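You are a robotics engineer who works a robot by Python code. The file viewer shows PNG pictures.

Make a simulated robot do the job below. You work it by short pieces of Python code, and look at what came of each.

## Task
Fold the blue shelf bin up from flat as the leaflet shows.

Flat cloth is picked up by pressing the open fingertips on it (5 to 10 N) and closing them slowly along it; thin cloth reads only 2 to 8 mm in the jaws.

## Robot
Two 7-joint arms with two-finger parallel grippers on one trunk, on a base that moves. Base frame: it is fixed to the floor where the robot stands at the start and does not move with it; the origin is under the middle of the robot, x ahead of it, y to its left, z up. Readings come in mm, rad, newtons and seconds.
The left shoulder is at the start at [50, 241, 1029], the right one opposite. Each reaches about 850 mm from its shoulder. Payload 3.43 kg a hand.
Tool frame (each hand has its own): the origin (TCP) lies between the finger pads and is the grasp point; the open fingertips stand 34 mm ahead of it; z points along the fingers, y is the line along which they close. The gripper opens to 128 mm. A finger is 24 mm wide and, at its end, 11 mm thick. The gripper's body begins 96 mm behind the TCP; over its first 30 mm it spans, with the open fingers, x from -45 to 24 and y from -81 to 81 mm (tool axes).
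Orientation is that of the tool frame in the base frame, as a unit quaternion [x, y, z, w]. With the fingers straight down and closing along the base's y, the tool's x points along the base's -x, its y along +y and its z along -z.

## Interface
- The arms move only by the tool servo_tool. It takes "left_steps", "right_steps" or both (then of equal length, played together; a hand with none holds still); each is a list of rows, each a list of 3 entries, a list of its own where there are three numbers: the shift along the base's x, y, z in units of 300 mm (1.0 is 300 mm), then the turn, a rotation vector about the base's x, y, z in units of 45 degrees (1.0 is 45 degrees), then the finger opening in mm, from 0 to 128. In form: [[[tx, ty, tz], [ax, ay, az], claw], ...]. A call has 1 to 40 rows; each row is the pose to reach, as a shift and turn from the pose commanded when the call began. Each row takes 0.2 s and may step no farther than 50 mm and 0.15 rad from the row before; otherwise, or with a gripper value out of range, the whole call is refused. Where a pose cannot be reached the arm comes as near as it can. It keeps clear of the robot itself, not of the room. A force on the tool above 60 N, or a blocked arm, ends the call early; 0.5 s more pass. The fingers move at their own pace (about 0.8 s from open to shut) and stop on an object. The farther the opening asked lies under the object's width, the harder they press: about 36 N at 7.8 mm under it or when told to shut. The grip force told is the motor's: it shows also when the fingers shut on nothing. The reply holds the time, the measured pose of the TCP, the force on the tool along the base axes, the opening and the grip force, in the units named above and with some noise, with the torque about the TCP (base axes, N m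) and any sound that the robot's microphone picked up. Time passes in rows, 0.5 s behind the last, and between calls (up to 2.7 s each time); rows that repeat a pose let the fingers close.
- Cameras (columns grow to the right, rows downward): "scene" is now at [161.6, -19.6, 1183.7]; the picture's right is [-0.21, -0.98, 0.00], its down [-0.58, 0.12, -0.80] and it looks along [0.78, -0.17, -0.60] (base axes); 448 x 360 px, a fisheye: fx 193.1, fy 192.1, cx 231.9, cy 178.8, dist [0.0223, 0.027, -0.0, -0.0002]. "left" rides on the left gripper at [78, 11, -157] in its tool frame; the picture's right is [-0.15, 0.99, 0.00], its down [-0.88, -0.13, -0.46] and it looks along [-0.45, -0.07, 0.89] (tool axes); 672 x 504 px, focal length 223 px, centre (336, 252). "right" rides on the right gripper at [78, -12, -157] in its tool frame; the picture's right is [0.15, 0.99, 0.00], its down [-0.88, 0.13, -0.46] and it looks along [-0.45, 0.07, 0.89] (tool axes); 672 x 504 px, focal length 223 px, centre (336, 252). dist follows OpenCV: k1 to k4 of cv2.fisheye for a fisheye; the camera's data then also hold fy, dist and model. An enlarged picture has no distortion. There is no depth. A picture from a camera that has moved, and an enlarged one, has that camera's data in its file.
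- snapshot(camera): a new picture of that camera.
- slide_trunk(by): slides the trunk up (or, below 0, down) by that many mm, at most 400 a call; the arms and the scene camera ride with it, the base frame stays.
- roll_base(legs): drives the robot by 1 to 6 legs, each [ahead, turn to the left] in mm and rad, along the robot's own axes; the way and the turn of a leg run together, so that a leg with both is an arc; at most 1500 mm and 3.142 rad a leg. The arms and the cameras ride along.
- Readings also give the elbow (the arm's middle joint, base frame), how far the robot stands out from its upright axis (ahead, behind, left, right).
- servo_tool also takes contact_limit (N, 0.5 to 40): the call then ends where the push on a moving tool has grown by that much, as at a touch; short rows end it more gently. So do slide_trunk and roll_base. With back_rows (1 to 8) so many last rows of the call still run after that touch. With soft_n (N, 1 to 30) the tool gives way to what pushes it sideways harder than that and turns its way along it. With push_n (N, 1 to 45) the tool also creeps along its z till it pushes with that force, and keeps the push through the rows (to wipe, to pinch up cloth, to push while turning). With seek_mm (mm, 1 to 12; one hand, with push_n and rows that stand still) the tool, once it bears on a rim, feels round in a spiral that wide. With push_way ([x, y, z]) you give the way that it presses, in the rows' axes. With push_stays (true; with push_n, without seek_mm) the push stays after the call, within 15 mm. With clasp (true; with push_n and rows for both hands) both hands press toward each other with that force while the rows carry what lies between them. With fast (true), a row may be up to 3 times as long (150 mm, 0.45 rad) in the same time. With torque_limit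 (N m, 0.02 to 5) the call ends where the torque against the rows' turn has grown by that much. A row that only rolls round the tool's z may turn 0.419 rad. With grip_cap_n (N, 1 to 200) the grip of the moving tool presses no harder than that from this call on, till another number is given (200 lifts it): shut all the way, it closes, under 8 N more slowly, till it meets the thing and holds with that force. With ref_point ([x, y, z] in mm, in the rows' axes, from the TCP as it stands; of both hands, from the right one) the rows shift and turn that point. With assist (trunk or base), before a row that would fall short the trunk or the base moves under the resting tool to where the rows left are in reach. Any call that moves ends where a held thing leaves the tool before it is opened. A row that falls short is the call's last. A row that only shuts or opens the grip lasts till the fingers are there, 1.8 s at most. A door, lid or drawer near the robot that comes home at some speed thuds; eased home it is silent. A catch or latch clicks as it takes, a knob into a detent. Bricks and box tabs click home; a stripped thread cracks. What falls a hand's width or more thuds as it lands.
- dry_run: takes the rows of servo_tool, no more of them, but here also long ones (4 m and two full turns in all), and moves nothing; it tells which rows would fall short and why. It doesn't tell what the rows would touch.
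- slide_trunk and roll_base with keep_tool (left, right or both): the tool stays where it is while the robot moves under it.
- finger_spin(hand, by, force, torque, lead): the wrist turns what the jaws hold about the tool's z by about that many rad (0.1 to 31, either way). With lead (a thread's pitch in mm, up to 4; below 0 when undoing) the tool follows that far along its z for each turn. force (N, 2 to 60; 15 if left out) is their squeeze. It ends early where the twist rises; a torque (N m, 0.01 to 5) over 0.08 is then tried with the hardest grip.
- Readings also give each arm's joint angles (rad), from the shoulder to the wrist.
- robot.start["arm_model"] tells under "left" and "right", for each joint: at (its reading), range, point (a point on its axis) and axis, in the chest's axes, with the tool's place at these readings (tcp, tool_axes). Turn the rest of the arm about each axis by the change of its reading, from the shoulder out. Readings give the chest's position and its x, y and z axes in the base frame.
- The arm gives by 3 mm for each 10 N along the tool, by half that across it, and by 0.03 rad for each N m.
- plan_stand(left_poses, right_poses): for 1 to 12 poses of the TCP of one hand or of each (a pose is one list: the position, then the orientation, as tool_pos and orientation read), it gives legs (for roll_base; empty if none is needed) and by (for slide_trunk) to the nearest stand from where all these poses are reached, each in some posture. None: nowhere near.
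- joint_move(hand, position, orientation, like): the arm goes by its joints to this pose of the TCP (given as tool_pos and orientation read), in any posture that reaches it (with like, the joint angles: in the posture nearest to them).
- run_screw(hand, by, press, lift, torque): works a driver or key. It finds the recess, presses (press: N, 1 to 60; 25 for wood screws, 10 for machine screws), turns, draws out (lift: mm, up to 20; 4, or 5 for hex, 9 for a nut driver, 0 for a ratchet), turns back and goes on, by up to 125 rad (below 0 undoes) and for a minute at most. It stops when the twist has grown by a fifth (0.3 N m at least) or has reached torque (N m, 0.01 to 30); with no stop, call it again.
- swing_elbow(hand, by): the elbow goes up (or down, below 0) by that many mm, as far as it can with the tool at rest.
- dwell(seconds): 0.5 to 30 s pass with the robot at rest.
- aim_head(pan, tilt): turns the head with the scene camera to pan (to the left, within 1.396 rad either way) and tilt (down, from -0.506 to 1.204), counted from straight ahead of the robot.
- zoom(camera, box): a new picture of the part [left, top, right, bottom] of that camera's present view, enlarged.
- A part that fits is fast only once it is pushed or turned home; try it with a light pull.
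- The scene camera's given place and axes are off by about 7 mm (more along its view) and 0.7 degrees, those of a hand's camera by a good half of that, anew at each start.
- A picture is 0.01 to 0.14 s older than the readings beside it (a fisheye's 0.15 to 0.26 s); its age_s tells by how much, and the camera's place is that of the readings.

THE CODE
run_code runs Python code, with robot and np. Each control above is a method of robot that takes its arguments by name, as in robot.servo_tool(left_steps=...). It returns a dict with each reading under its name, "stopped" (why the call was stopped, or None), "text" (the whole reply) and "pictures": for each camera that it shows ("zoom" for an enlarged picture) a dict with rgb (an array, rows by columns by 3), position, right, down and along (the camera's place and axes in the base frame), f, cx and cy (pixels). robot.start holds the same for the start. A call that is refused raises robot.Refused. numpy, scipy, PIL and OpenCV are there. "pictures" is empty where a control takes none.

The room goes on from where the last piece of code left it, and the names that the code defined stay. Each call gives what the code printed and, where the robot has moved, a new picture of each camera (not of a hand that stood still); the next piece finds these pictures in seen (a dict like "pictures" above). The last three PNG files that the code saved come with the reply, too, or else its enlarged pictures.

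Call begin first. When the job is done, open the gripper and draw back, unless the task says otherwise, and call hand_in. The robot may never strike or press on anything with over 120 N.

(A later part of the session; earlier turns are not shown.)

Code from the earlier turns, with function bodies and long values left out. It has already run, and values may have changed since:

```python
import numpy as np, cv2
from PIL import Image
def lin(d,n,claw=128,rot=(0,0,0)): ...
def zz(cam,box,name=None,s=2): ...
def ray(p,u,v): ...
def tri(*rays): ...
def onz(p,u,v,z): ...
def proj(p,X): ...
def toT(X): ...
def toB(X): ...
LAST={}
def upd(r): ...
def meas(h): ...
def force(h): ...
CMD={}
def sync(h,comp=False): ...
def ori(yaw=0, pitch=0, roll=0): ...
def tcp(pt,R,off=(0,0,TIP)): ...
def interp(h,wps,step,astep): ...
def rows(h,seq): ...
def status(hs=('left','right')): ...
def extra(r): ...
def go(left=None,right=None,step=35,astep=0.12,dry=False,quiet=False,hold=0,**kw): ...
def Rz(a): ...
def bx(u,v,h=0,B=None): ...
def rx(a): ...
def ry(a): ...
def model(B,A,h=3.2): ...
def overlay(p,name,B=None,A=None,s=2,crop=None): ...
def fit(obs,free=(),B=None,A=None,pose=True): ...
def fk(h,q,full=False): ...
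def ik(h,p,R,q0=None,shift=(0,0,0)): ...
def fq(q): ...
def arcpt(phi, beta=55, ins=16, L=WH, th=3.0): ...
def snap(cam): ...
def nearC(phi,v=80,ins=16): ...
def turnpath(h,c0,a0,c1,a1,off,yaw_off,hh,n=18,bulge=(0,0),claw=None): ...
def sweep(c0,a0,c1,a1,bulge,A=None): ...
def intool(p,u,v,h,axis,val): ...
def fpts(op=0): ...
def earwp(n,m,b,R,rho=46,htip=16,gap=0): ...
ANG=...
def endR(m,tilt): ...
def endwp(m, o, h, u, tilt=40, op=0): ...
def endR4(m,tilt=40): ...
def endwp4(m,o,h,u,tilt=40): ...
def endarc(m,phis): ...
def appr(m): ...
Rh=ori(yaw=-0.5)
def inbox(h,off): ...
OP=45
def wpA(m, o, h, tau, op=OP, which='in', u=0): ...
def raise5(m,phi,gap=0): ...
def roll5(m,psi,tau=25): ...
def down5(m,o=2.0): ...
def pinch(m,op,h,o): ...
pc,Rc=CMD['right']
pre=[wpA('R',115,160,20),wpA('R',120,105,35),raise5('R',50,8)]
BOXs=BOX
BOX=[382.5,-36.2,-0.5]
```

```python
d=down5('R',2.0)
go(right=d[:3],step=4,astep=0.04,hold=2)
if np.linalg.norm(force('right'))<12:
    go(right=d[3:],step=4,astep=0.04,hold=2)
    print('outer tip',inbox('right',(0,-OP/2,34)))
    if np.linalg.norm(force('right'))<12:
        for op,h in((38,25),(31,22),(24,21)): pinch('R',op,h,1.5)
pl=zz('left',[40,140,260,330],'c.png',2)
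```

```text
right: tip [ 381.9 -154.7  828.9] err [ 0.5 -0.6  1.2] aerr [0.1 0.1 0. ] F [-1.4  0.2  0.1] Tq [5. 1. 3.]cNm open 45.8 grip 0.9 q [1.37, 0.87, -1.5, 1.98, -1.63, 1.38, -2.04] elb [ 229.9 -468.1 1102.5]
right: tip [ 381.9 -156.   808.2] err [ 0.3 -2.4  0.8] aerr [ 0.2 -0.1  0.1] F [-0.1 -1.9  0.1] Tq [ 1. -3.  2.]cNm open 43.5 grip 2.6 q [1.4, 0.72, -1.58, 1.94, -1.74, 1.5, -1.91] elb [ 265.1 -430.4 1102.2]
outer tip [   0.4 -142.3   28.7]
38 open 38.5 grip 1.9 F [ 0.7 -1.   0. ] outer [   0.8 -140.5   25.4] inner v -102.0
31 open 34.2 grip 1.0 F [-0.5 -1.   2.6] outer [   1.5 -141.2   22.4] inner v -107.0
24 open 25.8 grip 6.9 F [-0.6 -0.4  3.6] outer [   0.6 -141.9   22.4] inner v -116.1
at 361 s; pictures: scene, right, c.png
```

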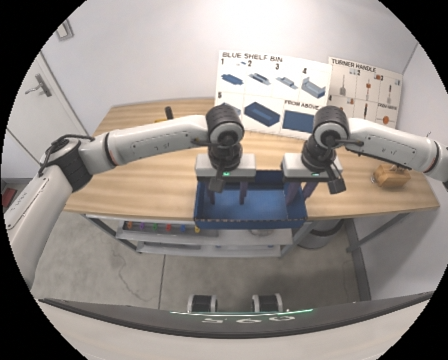

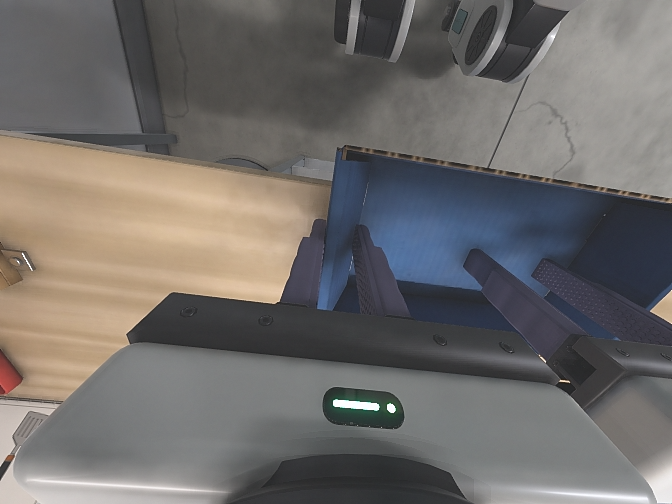

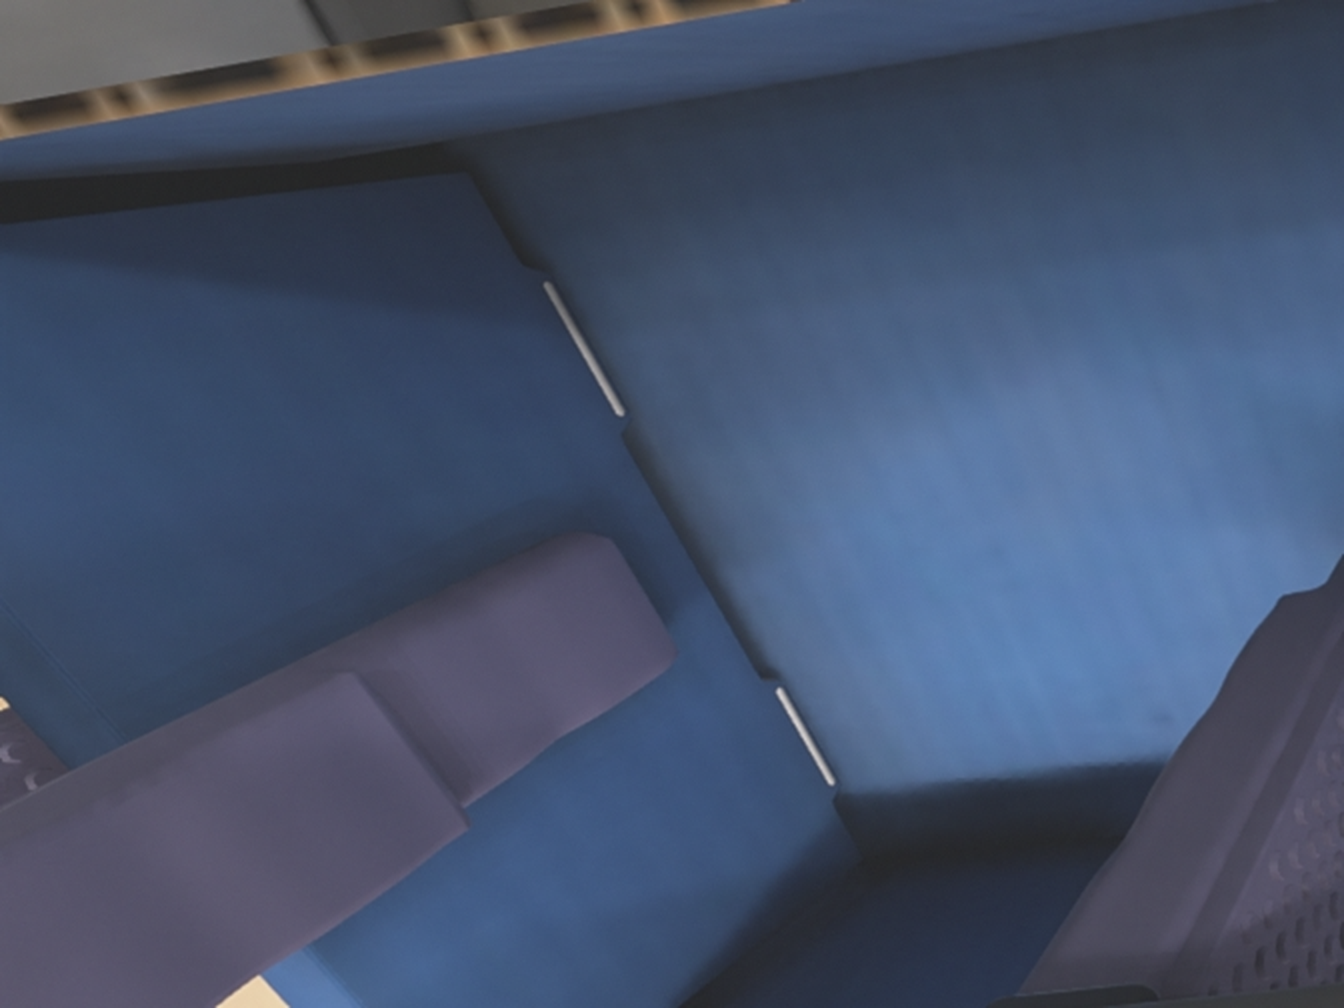

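```python
pinch('R',17,23.5,0.0)
pinch('R',10,23.5,-0.7)
pinch('R',4,22.5,-2.0)
upd(robot.dwell(seconds=0.8));extra(LAST);status(['right'])
pl=zz('left',[40,140,260,330],'c.png',2)
```

```text
17 open 21.9 grip 21.7 F [-0.4 -2.8  0.9] outer [   0.7 -139.7   22.9] inner v -117.8
10 open 16.5 grip 25.5 F [-2.4 -1.1  2.7] outer [   0.5 -142.3   24.8] inner v -125.8
4 open 15.6 grip 23.0 F [-1.6  0.3  4.6] outer [   1.8 -141.2   23.9] inner v -125.6
right: tip [ 383.2 -169.7  803.4] err [1.7 0.  1.5] aerr [ 0.8 -0.2  0.1] F [-1.5  0.2  4.1] Tq [ 45. -11.  -2.]cNm open 15.5 grip 21.4 q [1.39, 0.77, -1.58, 1.95, -1.74, 1.48, -1.95] elb [ 253.3 -442.4 1102.3]
at 365 s; pictures: scene, right, c.png
```

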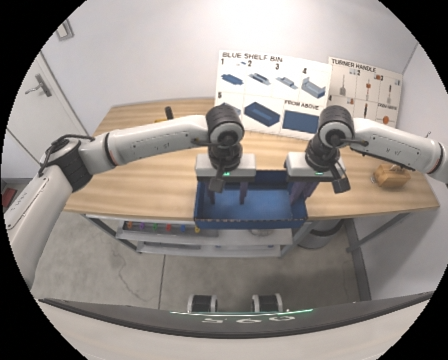

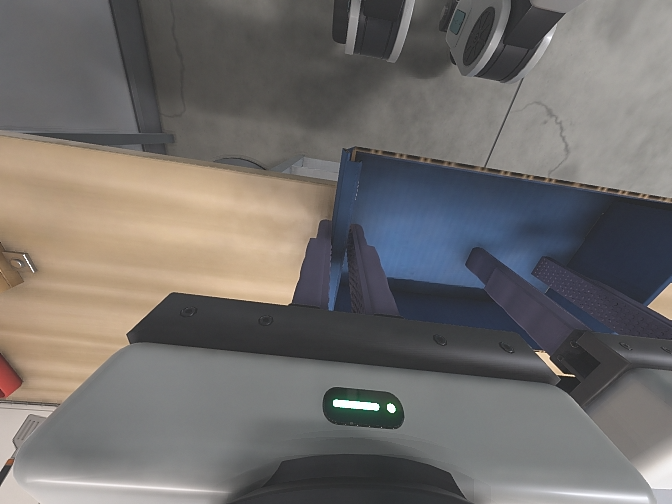

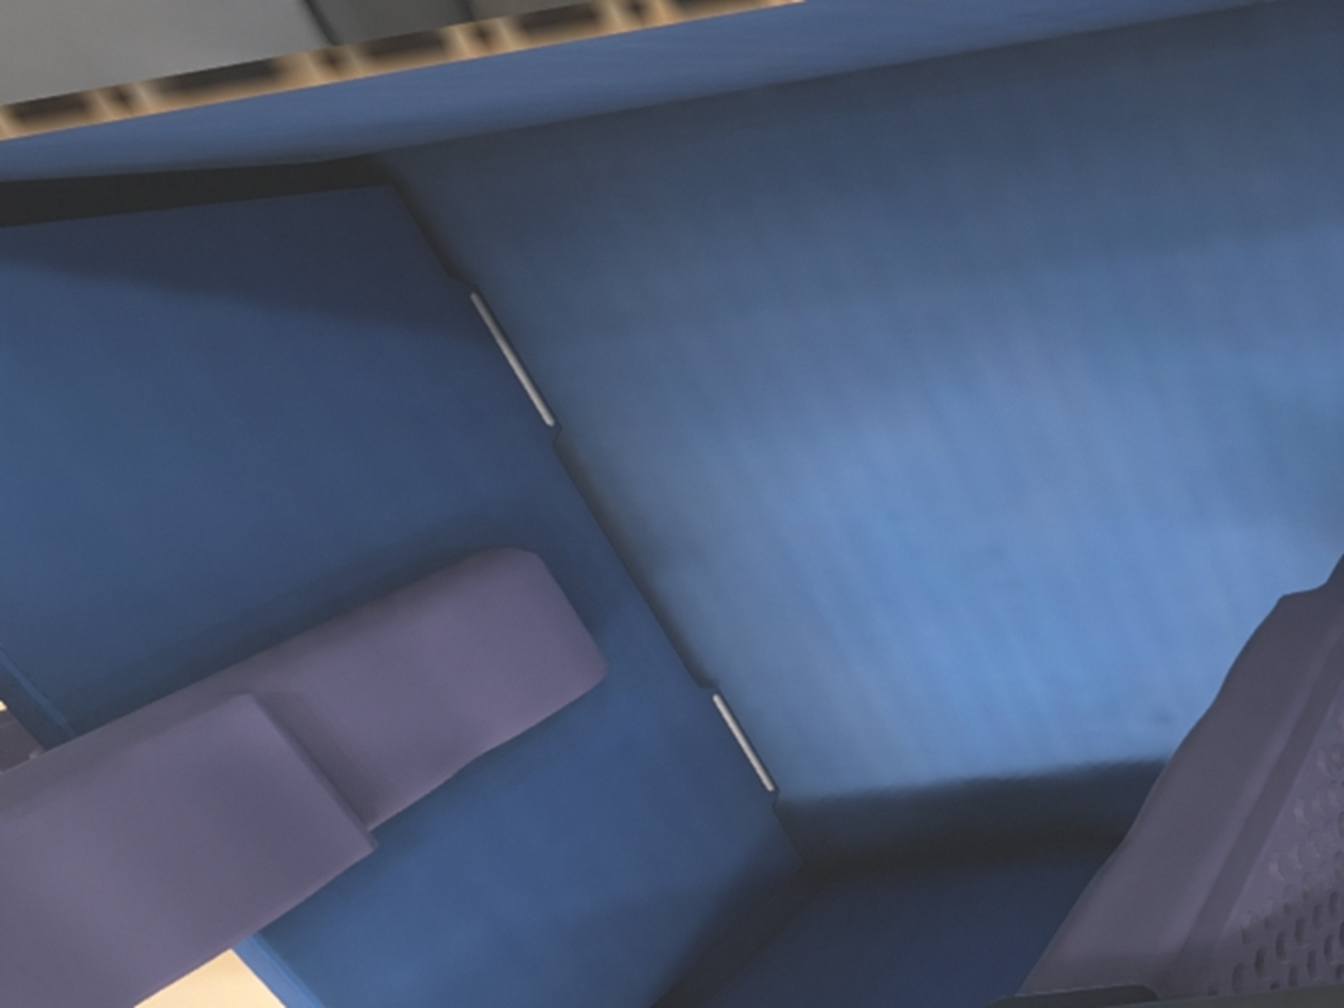

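```python
pinch('R',4,25,-2.0)
pinch('R',4,27,-1.5)
upd(robot.dwell(seconds=0.8));extra(LAST);status(['right'])
pl=zz('left',[40,140,260,330],'c.png',2);pr=zz('right',[286,120,416,250],'a.png',1)
```

```text
4 open 8.5 grip 31.6 F [ 1.  -3.5  1.3] outer [   1.2 -140.7   25.2] inner v -132.2
4 open 8.6 grip 22.4 F [ 0.7 -2.  -3.9] outer [   1.2 -140.8   25.2] inner v -132.2
right: tip [ 382.5 -172.6  804.6] err [ 1.1 -1.7 -1.8] aerr [-0.2 -0.1  0.1] F [-0.9 -2.9 -4.5] Tq [-11. -33.  -2.]cNm open 8.6 grip 22.1 q [1.39, 0.77, -1.58, 1.95, -1.75, 1.5, -1.94] elb [ 256.6 -441.1 1101.9]
at 368 s; pictures: scene, right, c.png, a.png
```

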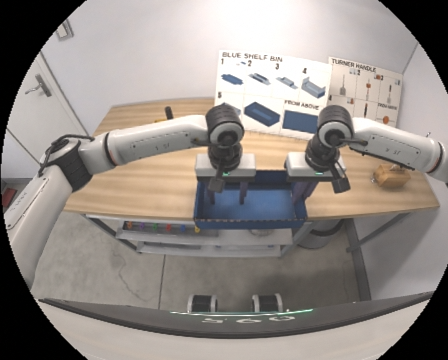

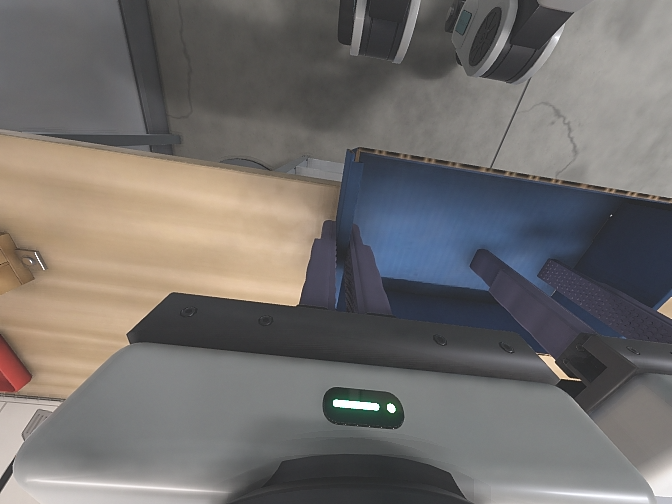

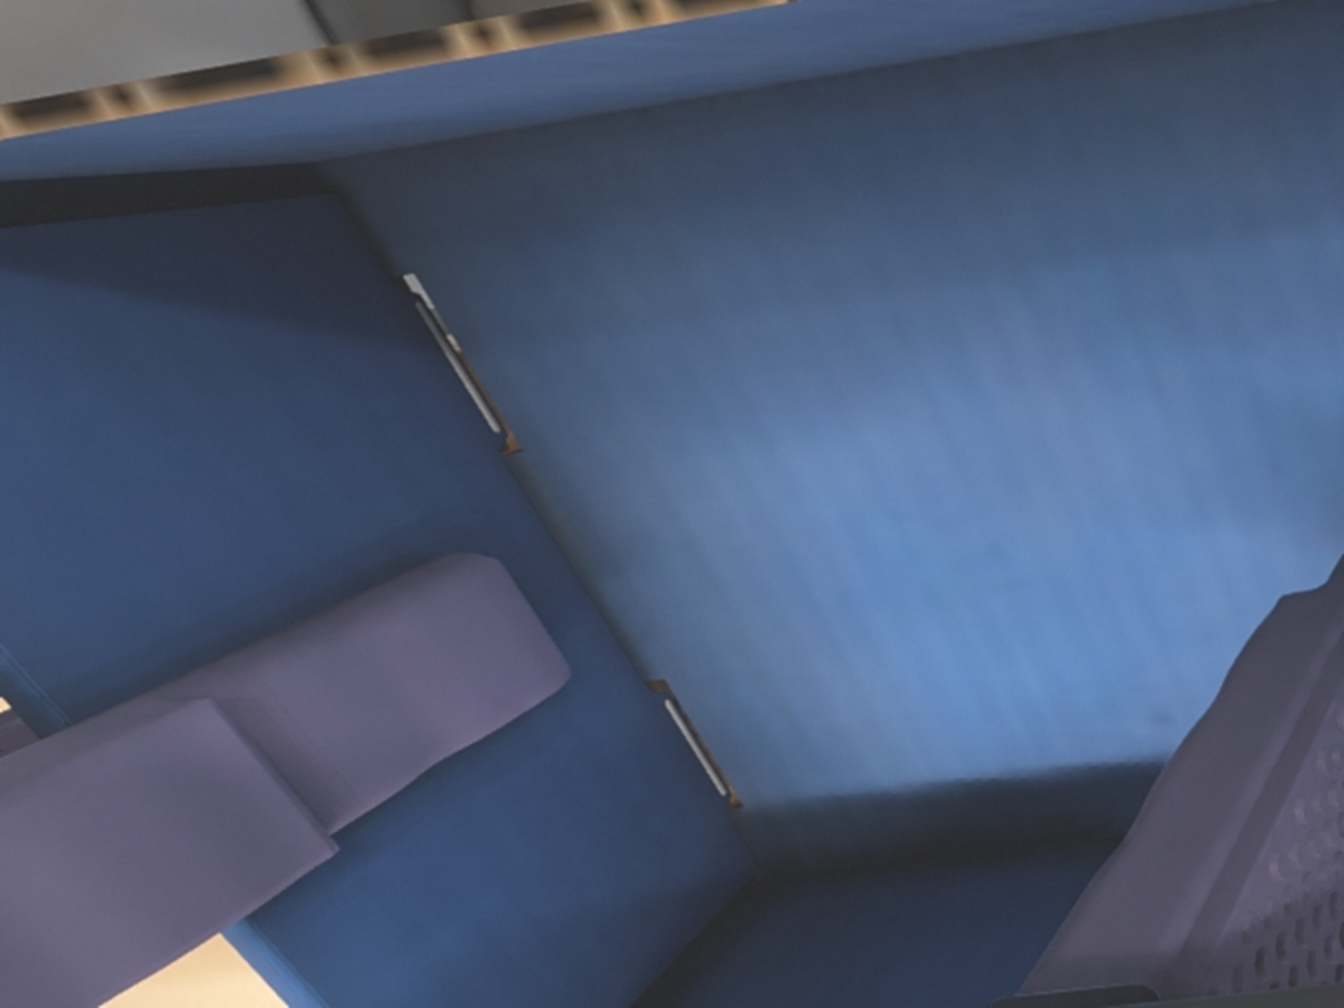

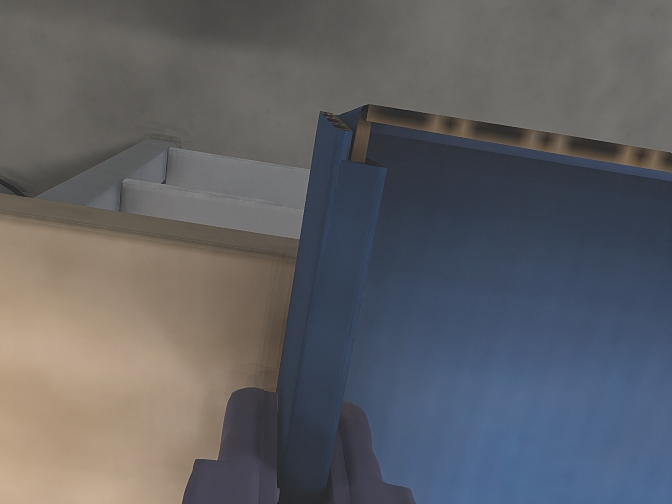

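```python
pinch('R',4,22,-2.2)
pc,Rc=CMD['right']
r=go(right=[(pc+[0,0,1.5],Rc,24)],hold=5)
pl=zz('left',[40,140,260,330],'c.png',2);pr=zz('right',[286,120,416,250],'a.png',1)
```

```text
4 open 8.6 grip 22.5 F [-0.6 -7.1  7.6] outer [   1.3 -140.5   25.2] inner v -131.9
right: tip [ 380.8 -169.3  803.7] err [-0.7  0.6  0.8] aerr [ 0.3 -0.2  0.1] F [ 0.6  0.  -0.2] Tq [ 2. -1.  2.]cNm open 23.5 grip 0.1 q [1.39, 0.77, -1.58, 1.96, -1.75, 1.49, -1.94] elb [ 256.2 -441.4 1103.1]
at 370 s; pictures: scene, right, c.png, a.png
```

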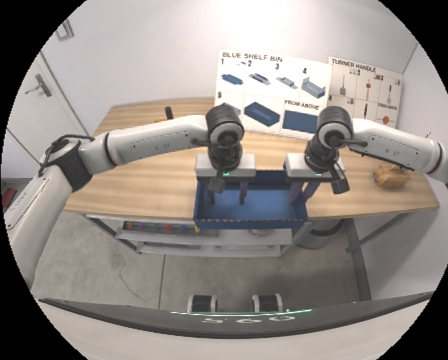

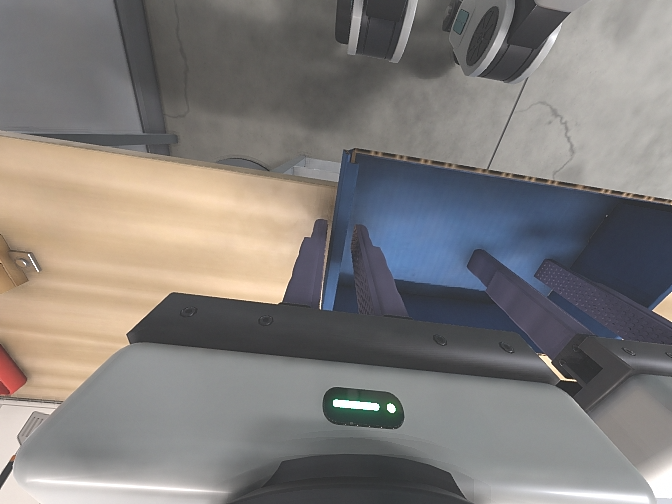

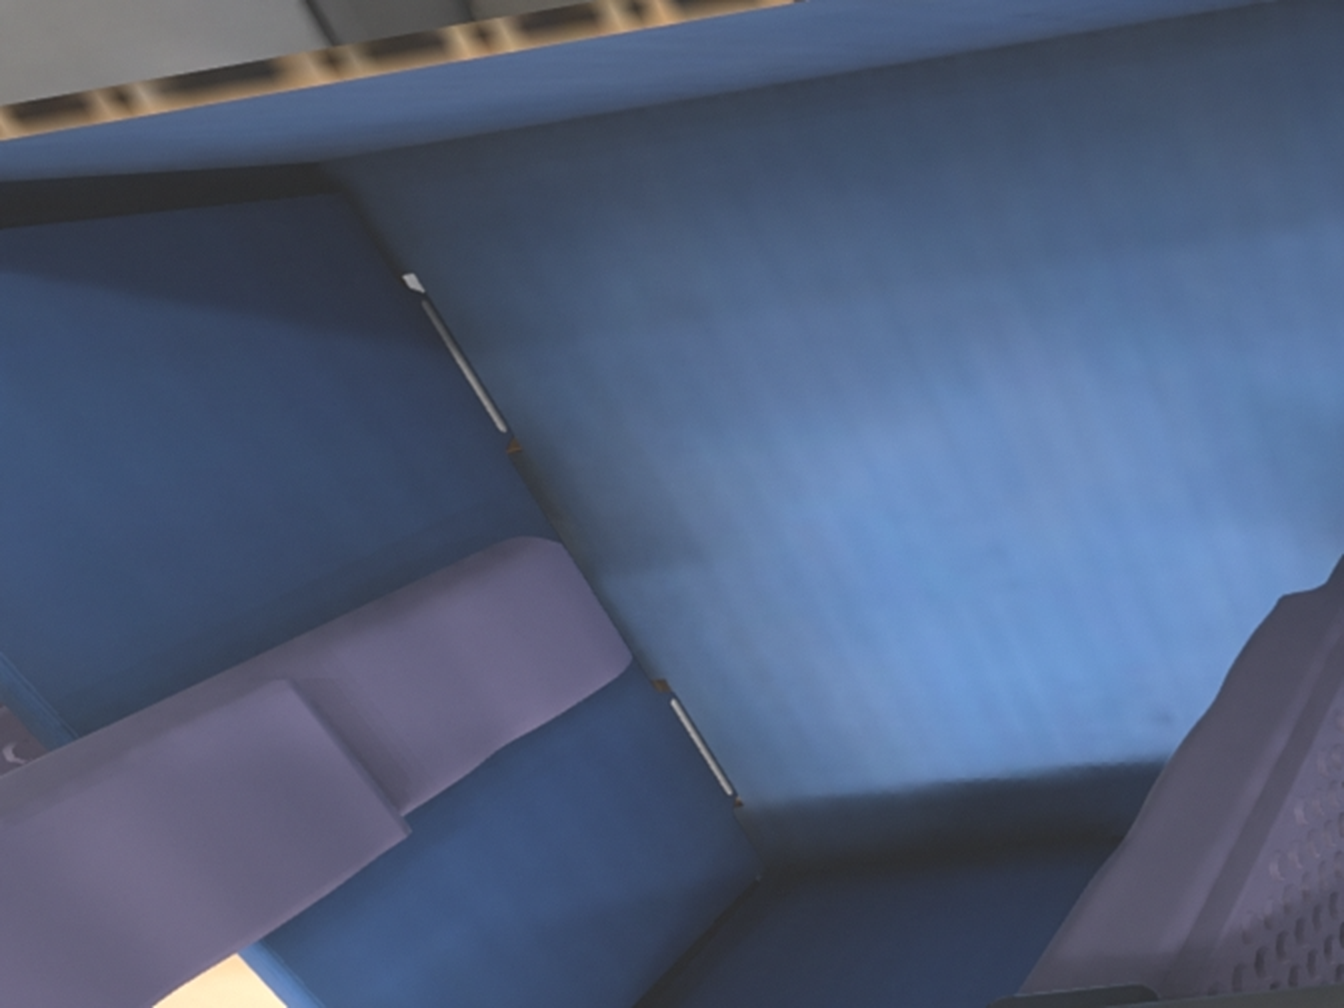

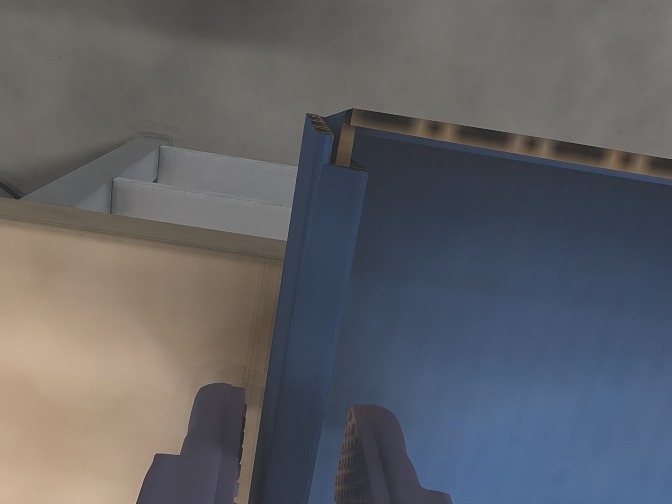

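```python
pc,Rc=CMD['right']
go(right=[(pc,Rc,36)],hold=2,quiet=True)
go(right=[(pc+[0,0,72],Rc,36)],step=12,quiet=True)
pl=zz('left',[0,140,260,350],'c.png',2);ps=zz('scene',[270,160,330,230],'b.png')
Rv=ori(yaw=BOX[2])
go(right=[(tcp(bx(0,-127,92),Rv),Rv,0)],step=10,hold=4)
r=go(right=[(tcp(bx(0,-127,66),Rv),Rv,0)],step=1.5,contact_limit=3)
print(inbox('right',(0,0,34)))
```

```text
right: tip [ 382.1 -162.7  871.7] err [0.7 0.4 0.3] aerr [0.2 0.  0.1] F [-0.3 -0.8 -0.6] Tq [ 2. -1.  0.]cNm open 0.0 grip 28.4 q [1.55, 0.75, -1.53, 1.98, -1.57, 1.6, -1.91] elb [ 260.7 -439.4 1132.1]
  >> stopped in row 16 (right hand): the force on the tool changed by as much as was asked; the commanded pose now lies on the row's line, as far along as the tool got
STOPPED stopped in row 16 (right hand): the force on the tool changed by as much as was asked; the commanded pose now lies on the row's line, as far along as the tool got
right: tip [ 381.3 -162.9  852.6] err [0. 0. 0.] aerr [0. 0. 0.] F [-0.4  0.3  1.9] Tq [-2.  2.  0.]cNm open 0.0 grip 28.4 q [1.51, 0.75, -1.55, 1.97, -1.61, 1.57, -1.92] elb [ 260.1 -437.2 1122.1]
[  -0.1 -126.7   73.2]
at 378 s; pictures: scene, right, c.png, b.png
```

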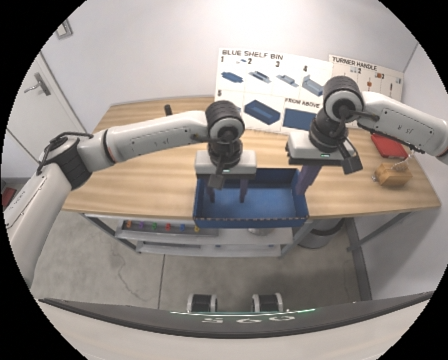

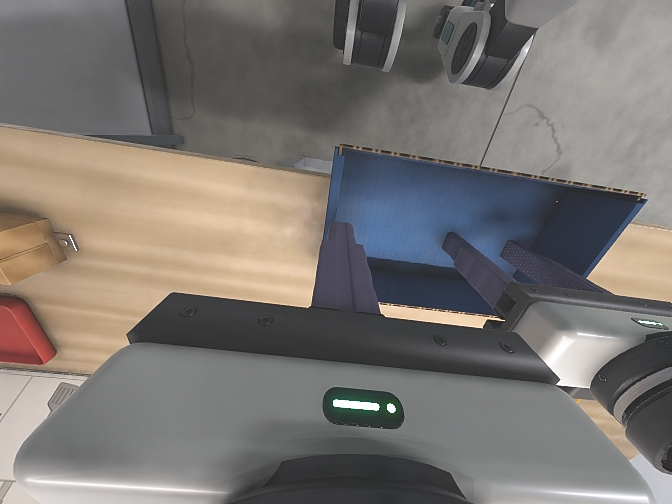

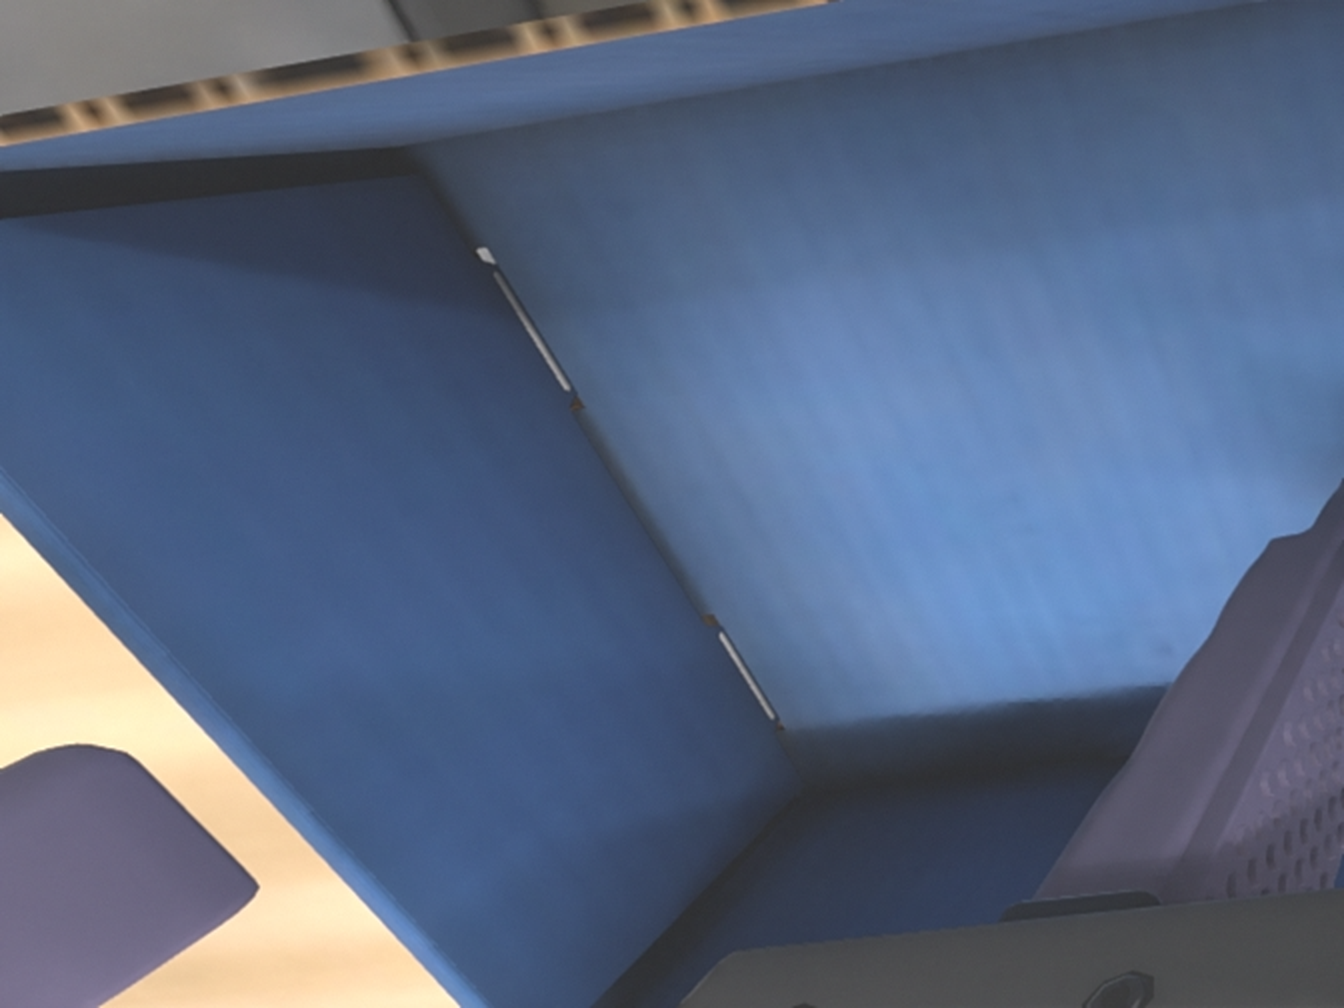

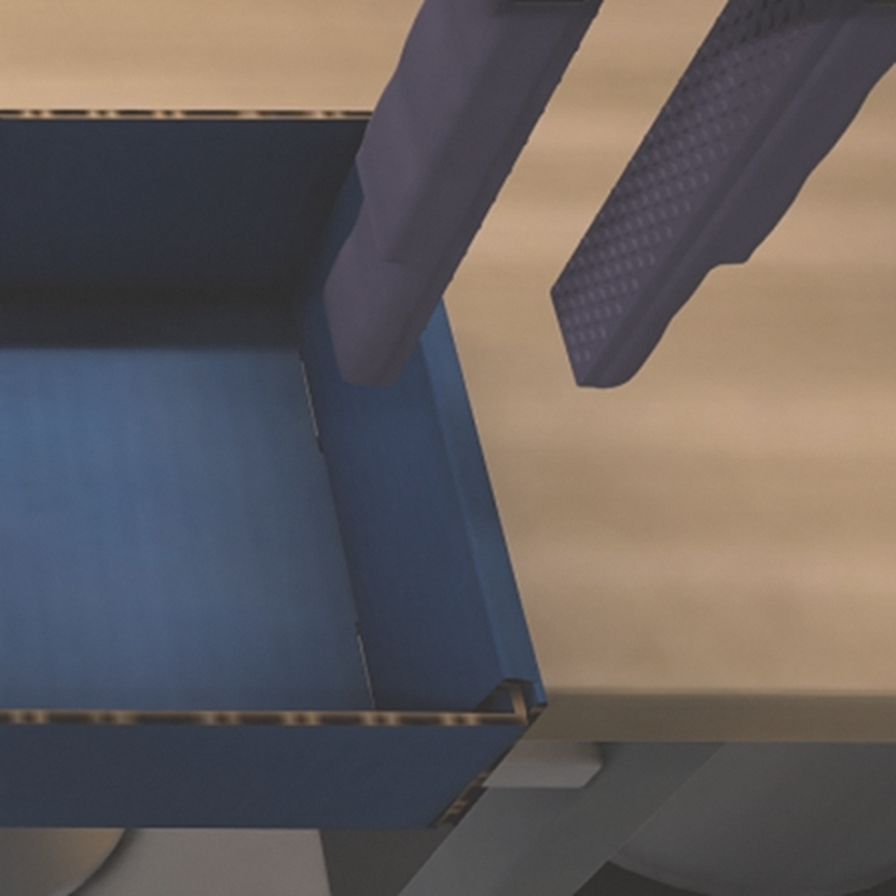

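```python
pc,Rc=CMD['right']
for dz in (2,4,6,8,10):
    r=go(right=[(pc-[0,0,dz],Rc,0)],hold=3,quiet=True);print(dz,inbox('right',(0,0,34)),force('right'))
    if 'heard' in r['text'] or force('right')[2]>19: break
pl=zz('left',[0,140,260,350],'c.png',2)
```

```text
2 [   0.2 -126.5   72.3] [-0.7  1.1  4.8]
4 [   1.2 -126.8   72.6] [-1.3  1.7  9.1]
6 [   1.2 -126.6   72.1] [-1.3 -1.1 12.4]
8 [   1.2 -125.1   71.8] [-2.9 -0.1 14.6]
10 [   1.2 -125.1   71.3] [-2.6 -0.5 18.9]
at 382 s; pictures: scene, c.png
```

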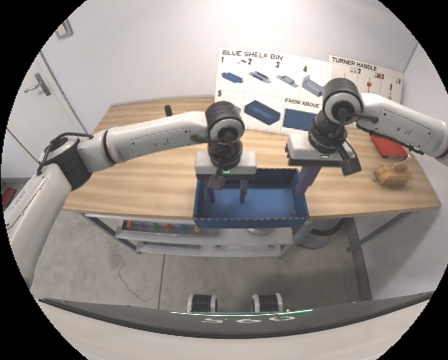

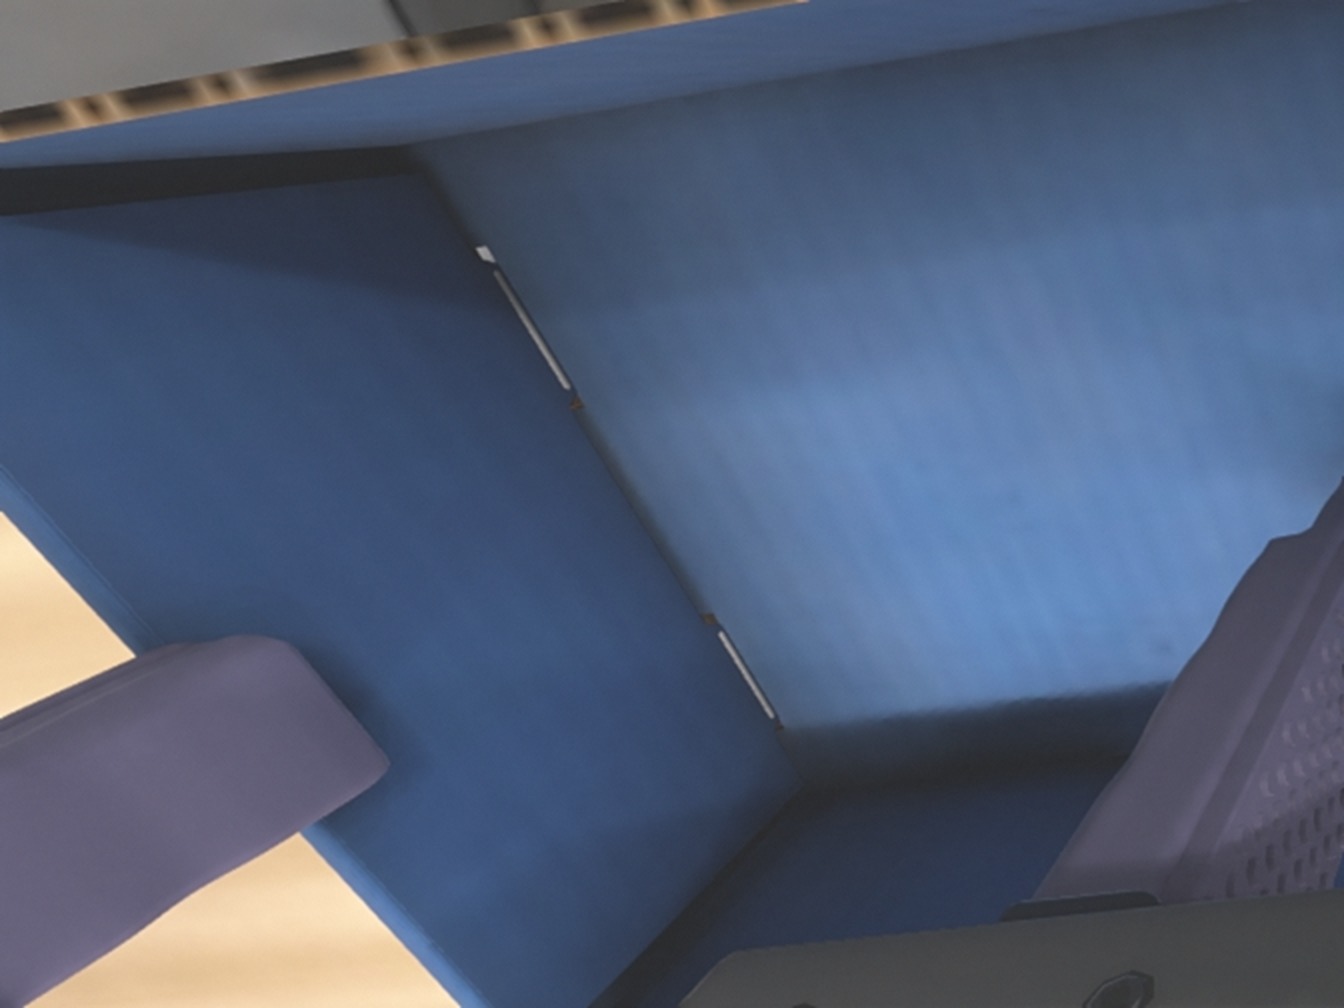

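```python
go(right=[(tcp(bx(0,-128,95),Rv),Rv,0)],step=8,hold=2)
a=zz('scene',[285,200,315,230]);b=zz('scene',[183,200,213,230])
Image.fromarray(np.hstack([b['rgb'],a['rgb']])).resize((1344,672),Image.LANCZOS).save('a.png')
a=zz('right',[305,130,385,210]);b=zz('left',[440,70,520,150])
Image.fromarray(np.hstack([a['rgb'],b['rgb']])).save('b.png')
a=zz('left',[75,175,145,245]);b=zz('right',[515,170,585,240])
Image.fromarray(np.hstack([a['rgb'],b['rgb']])).save('c.png')
```

```text
right: tip [ 380.8 -163.6  873.8] err [-0.7  0.6 -0.6] aerr [ 0.  -0.1  0.1] F [-0.3  0.4  0.4] Tq [-3. -2. -4.]cNm open 0.0 grip 28.1 q [1.55, 0.76, -1.52, 1.98, -1.57, 1.61, -1.91] elb [ 258.5 -438.7 1133.6]
at 385 s; pictures: scene, right, a.png, b.png, c.png
```

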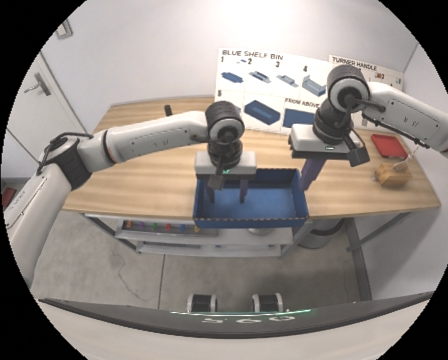

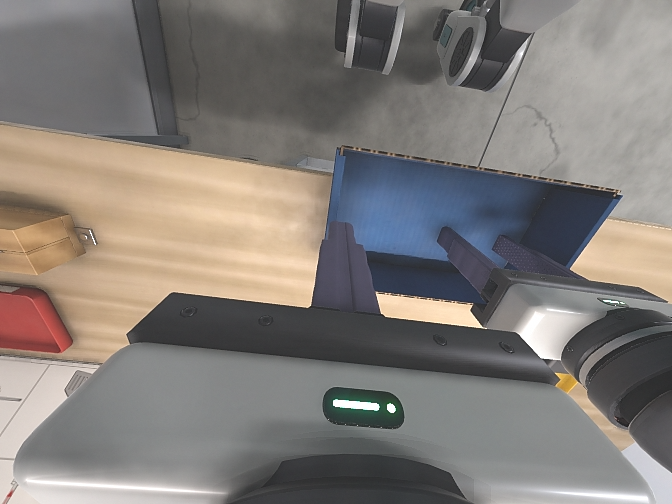

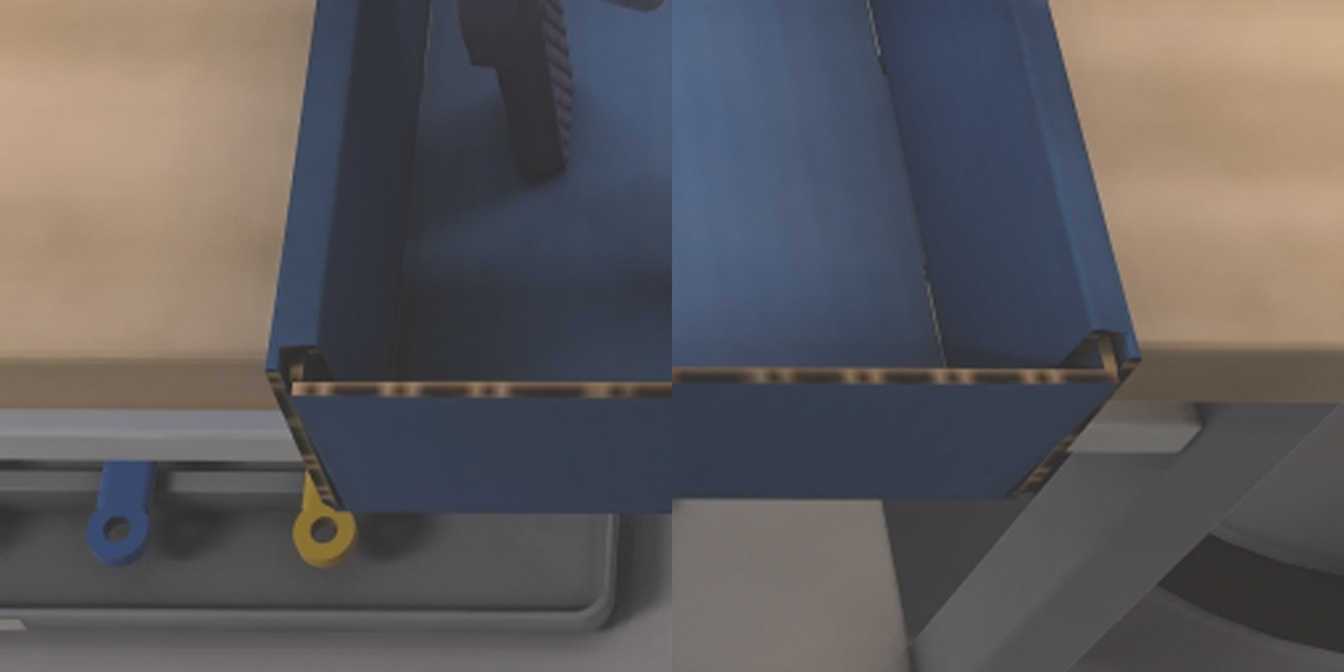

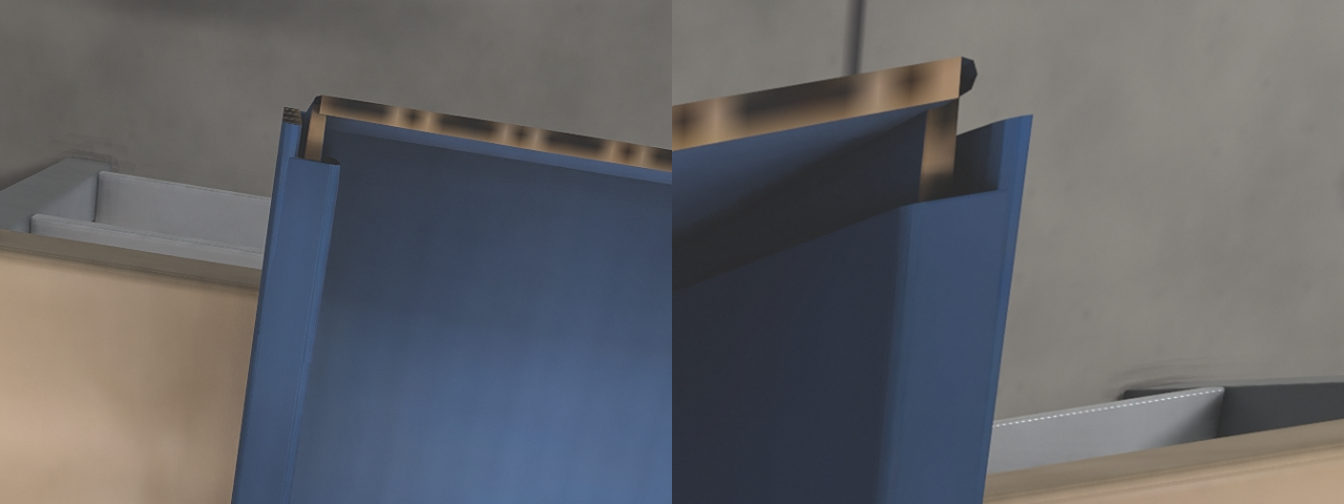

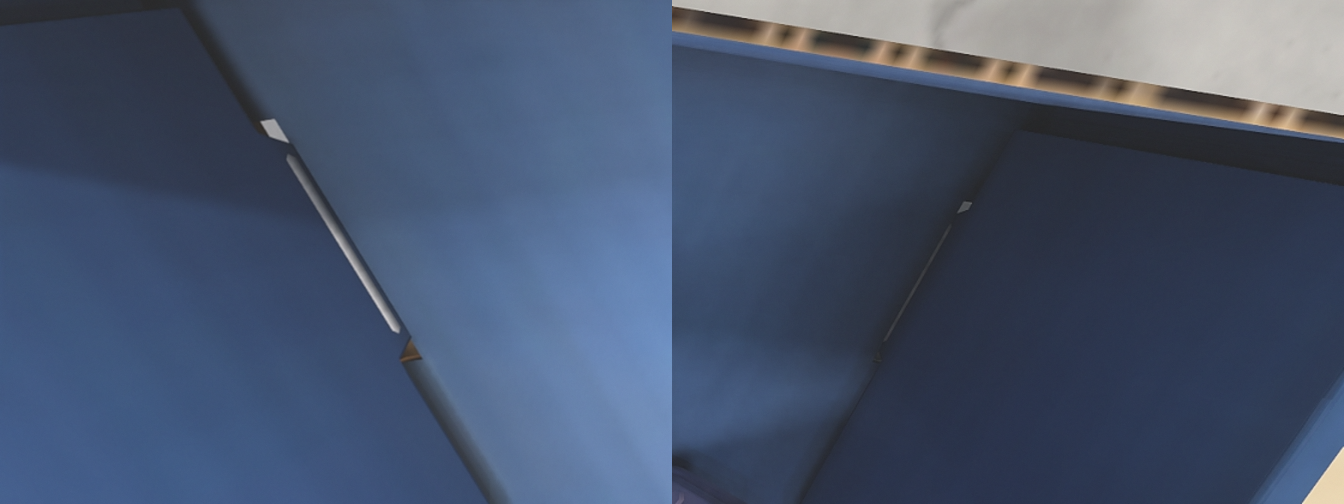

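```python
go(right=[(tcp(bx(0,-132.5,80),Rv),Rv,0)],step=5,hold=1,quiet=True)
for h in (73,70,67,64,62,60,58,56):
    r=go(right=[(tcp(bx(0,-132.5,h),Rv),Rv,0)],step=2,hold=3,quiet=True);print(h,inbox('right',(0,0,34)),force('right'))
    if 'heard' in r['text'] or force('right')[2]>30: break
a=zz('left',[75,175,145,245],'c.png',1)
```

```text
73 [  -1.  -131.9   72.6] [-0.3  1.5  2.9]
70 [  -1.  -132.    72.5] [ 0.1 -1.1  6.5]
67 [  -0.9 -131.9   72.3] [-0.5 -0.9 12.8]
64 [  -0.9 -132.    72.2] [-4.1 -0.4 19.1]
62 [  -1.  -131.8   72.1] [-3.9 -3.4 24.2]
60 [  -0.9 -131.9   72.1] [-4.9 -1.9 26.9]
58 [   1.  -132.3   73.1] [-4.8 -2.7 31.1]
at 393 s; pictures: scene, right, c.png
```

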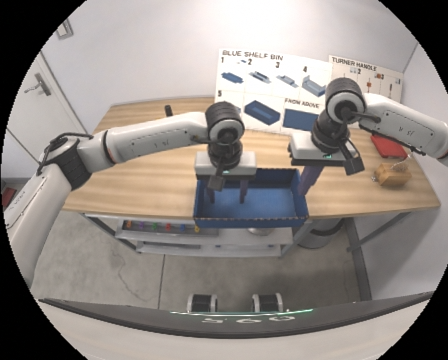

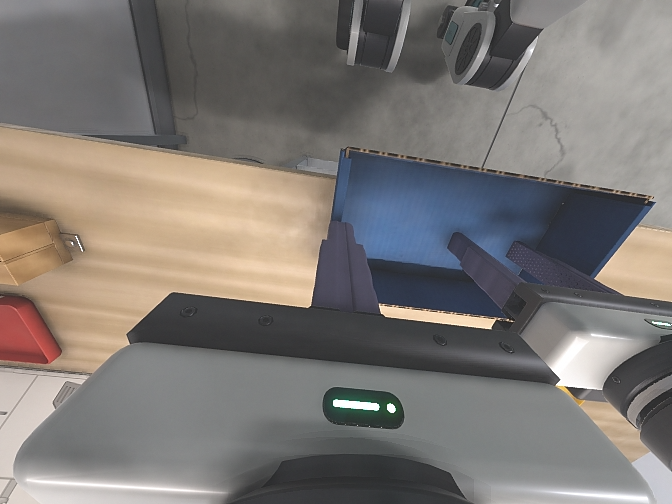

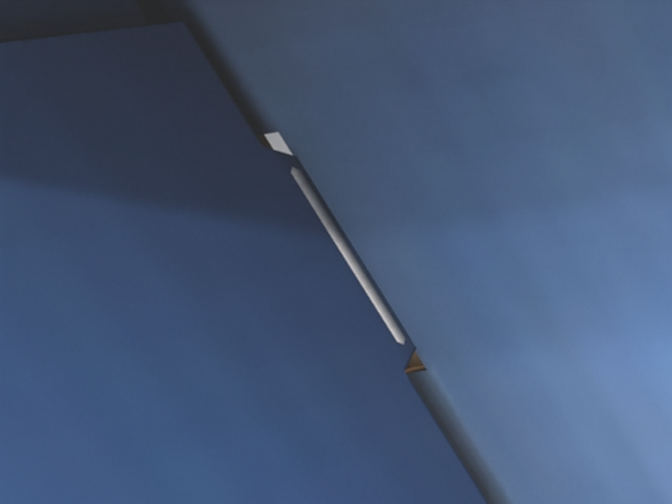

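```python
go(right=[(tcp(bx(0,-132.5,85),Rv),Rv,0)],step=6,hold=1)
go(right=[(tcp(bx(0,-113,85),Rv),Rv,0)],step=8,hold=1,quiet=True)
r=go(right=[(tcp(bx(0,-113,46),Rv),Rv,0)],step=4,contact_limit=4)
if not r['stopped']:
    for v in (-116,-118,-120,-122,-124,-126):
        r=go(right=[(tcp(bx(0,v,46),Rv),Rv,0)],step=2,hold=3,quiet=True);print(v,inbox('right',(0,0,34)),force('right'))
        if 'heard' in r['text'] or force('right')[1]>5.5: break
a=zz('left',[75,175,145,245],'c.png',1);pl=zz('left',[0,140,260,350],'b.png',2)
```

```text
right: tip [ 379.8 -168.8  863.8] err [-1.5  0.  -0.6] aerr [-0.1 -0.  -0. ] F [ 0.2  0.1 -0.1] Tq [-0.  6.  1.]cNm open 0.0 grip 28.1 q [1.52, 0.77, -1.52, 1.99, -1.59, 1.6, -1.92] elb [ 259.  -441.2 1125.6]
right: tip [ 382.5 -149.9  823.5] err [ 1.  -0.7 -1.9] aerr [-0.1 -0.  -0. ] F [0.2 1.  0.4] Tq [-2. -1.  0.]cNm open 0.0 grip 27.5 q [1.45, 0.71, -1.57, 1.96, -1.68, 1.54, -1.89] elb [ 269.5 -428.4 1105.8]
-116 [   0.8 -116.2   46.3] [-0.6 -1.  -0.2]
-118 [  -0.7 -118.9   45. ] [ 0.6  0.9 -0.7]
-120 [  -0.1 -120.5   45.9] [ 0.  -0.6 -0.3]
-122 [   0.2 -121.3   46.1] [0.2 1.2 0.3]
-124 [   2.  -124.6   45.9] [0.4 1.6 1. ]
-126 [  -0.7 -125.7   45.6] [-0.5  1.2 -0.1]
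at 404 s; pictures: scene, right, c.png, b.png
```

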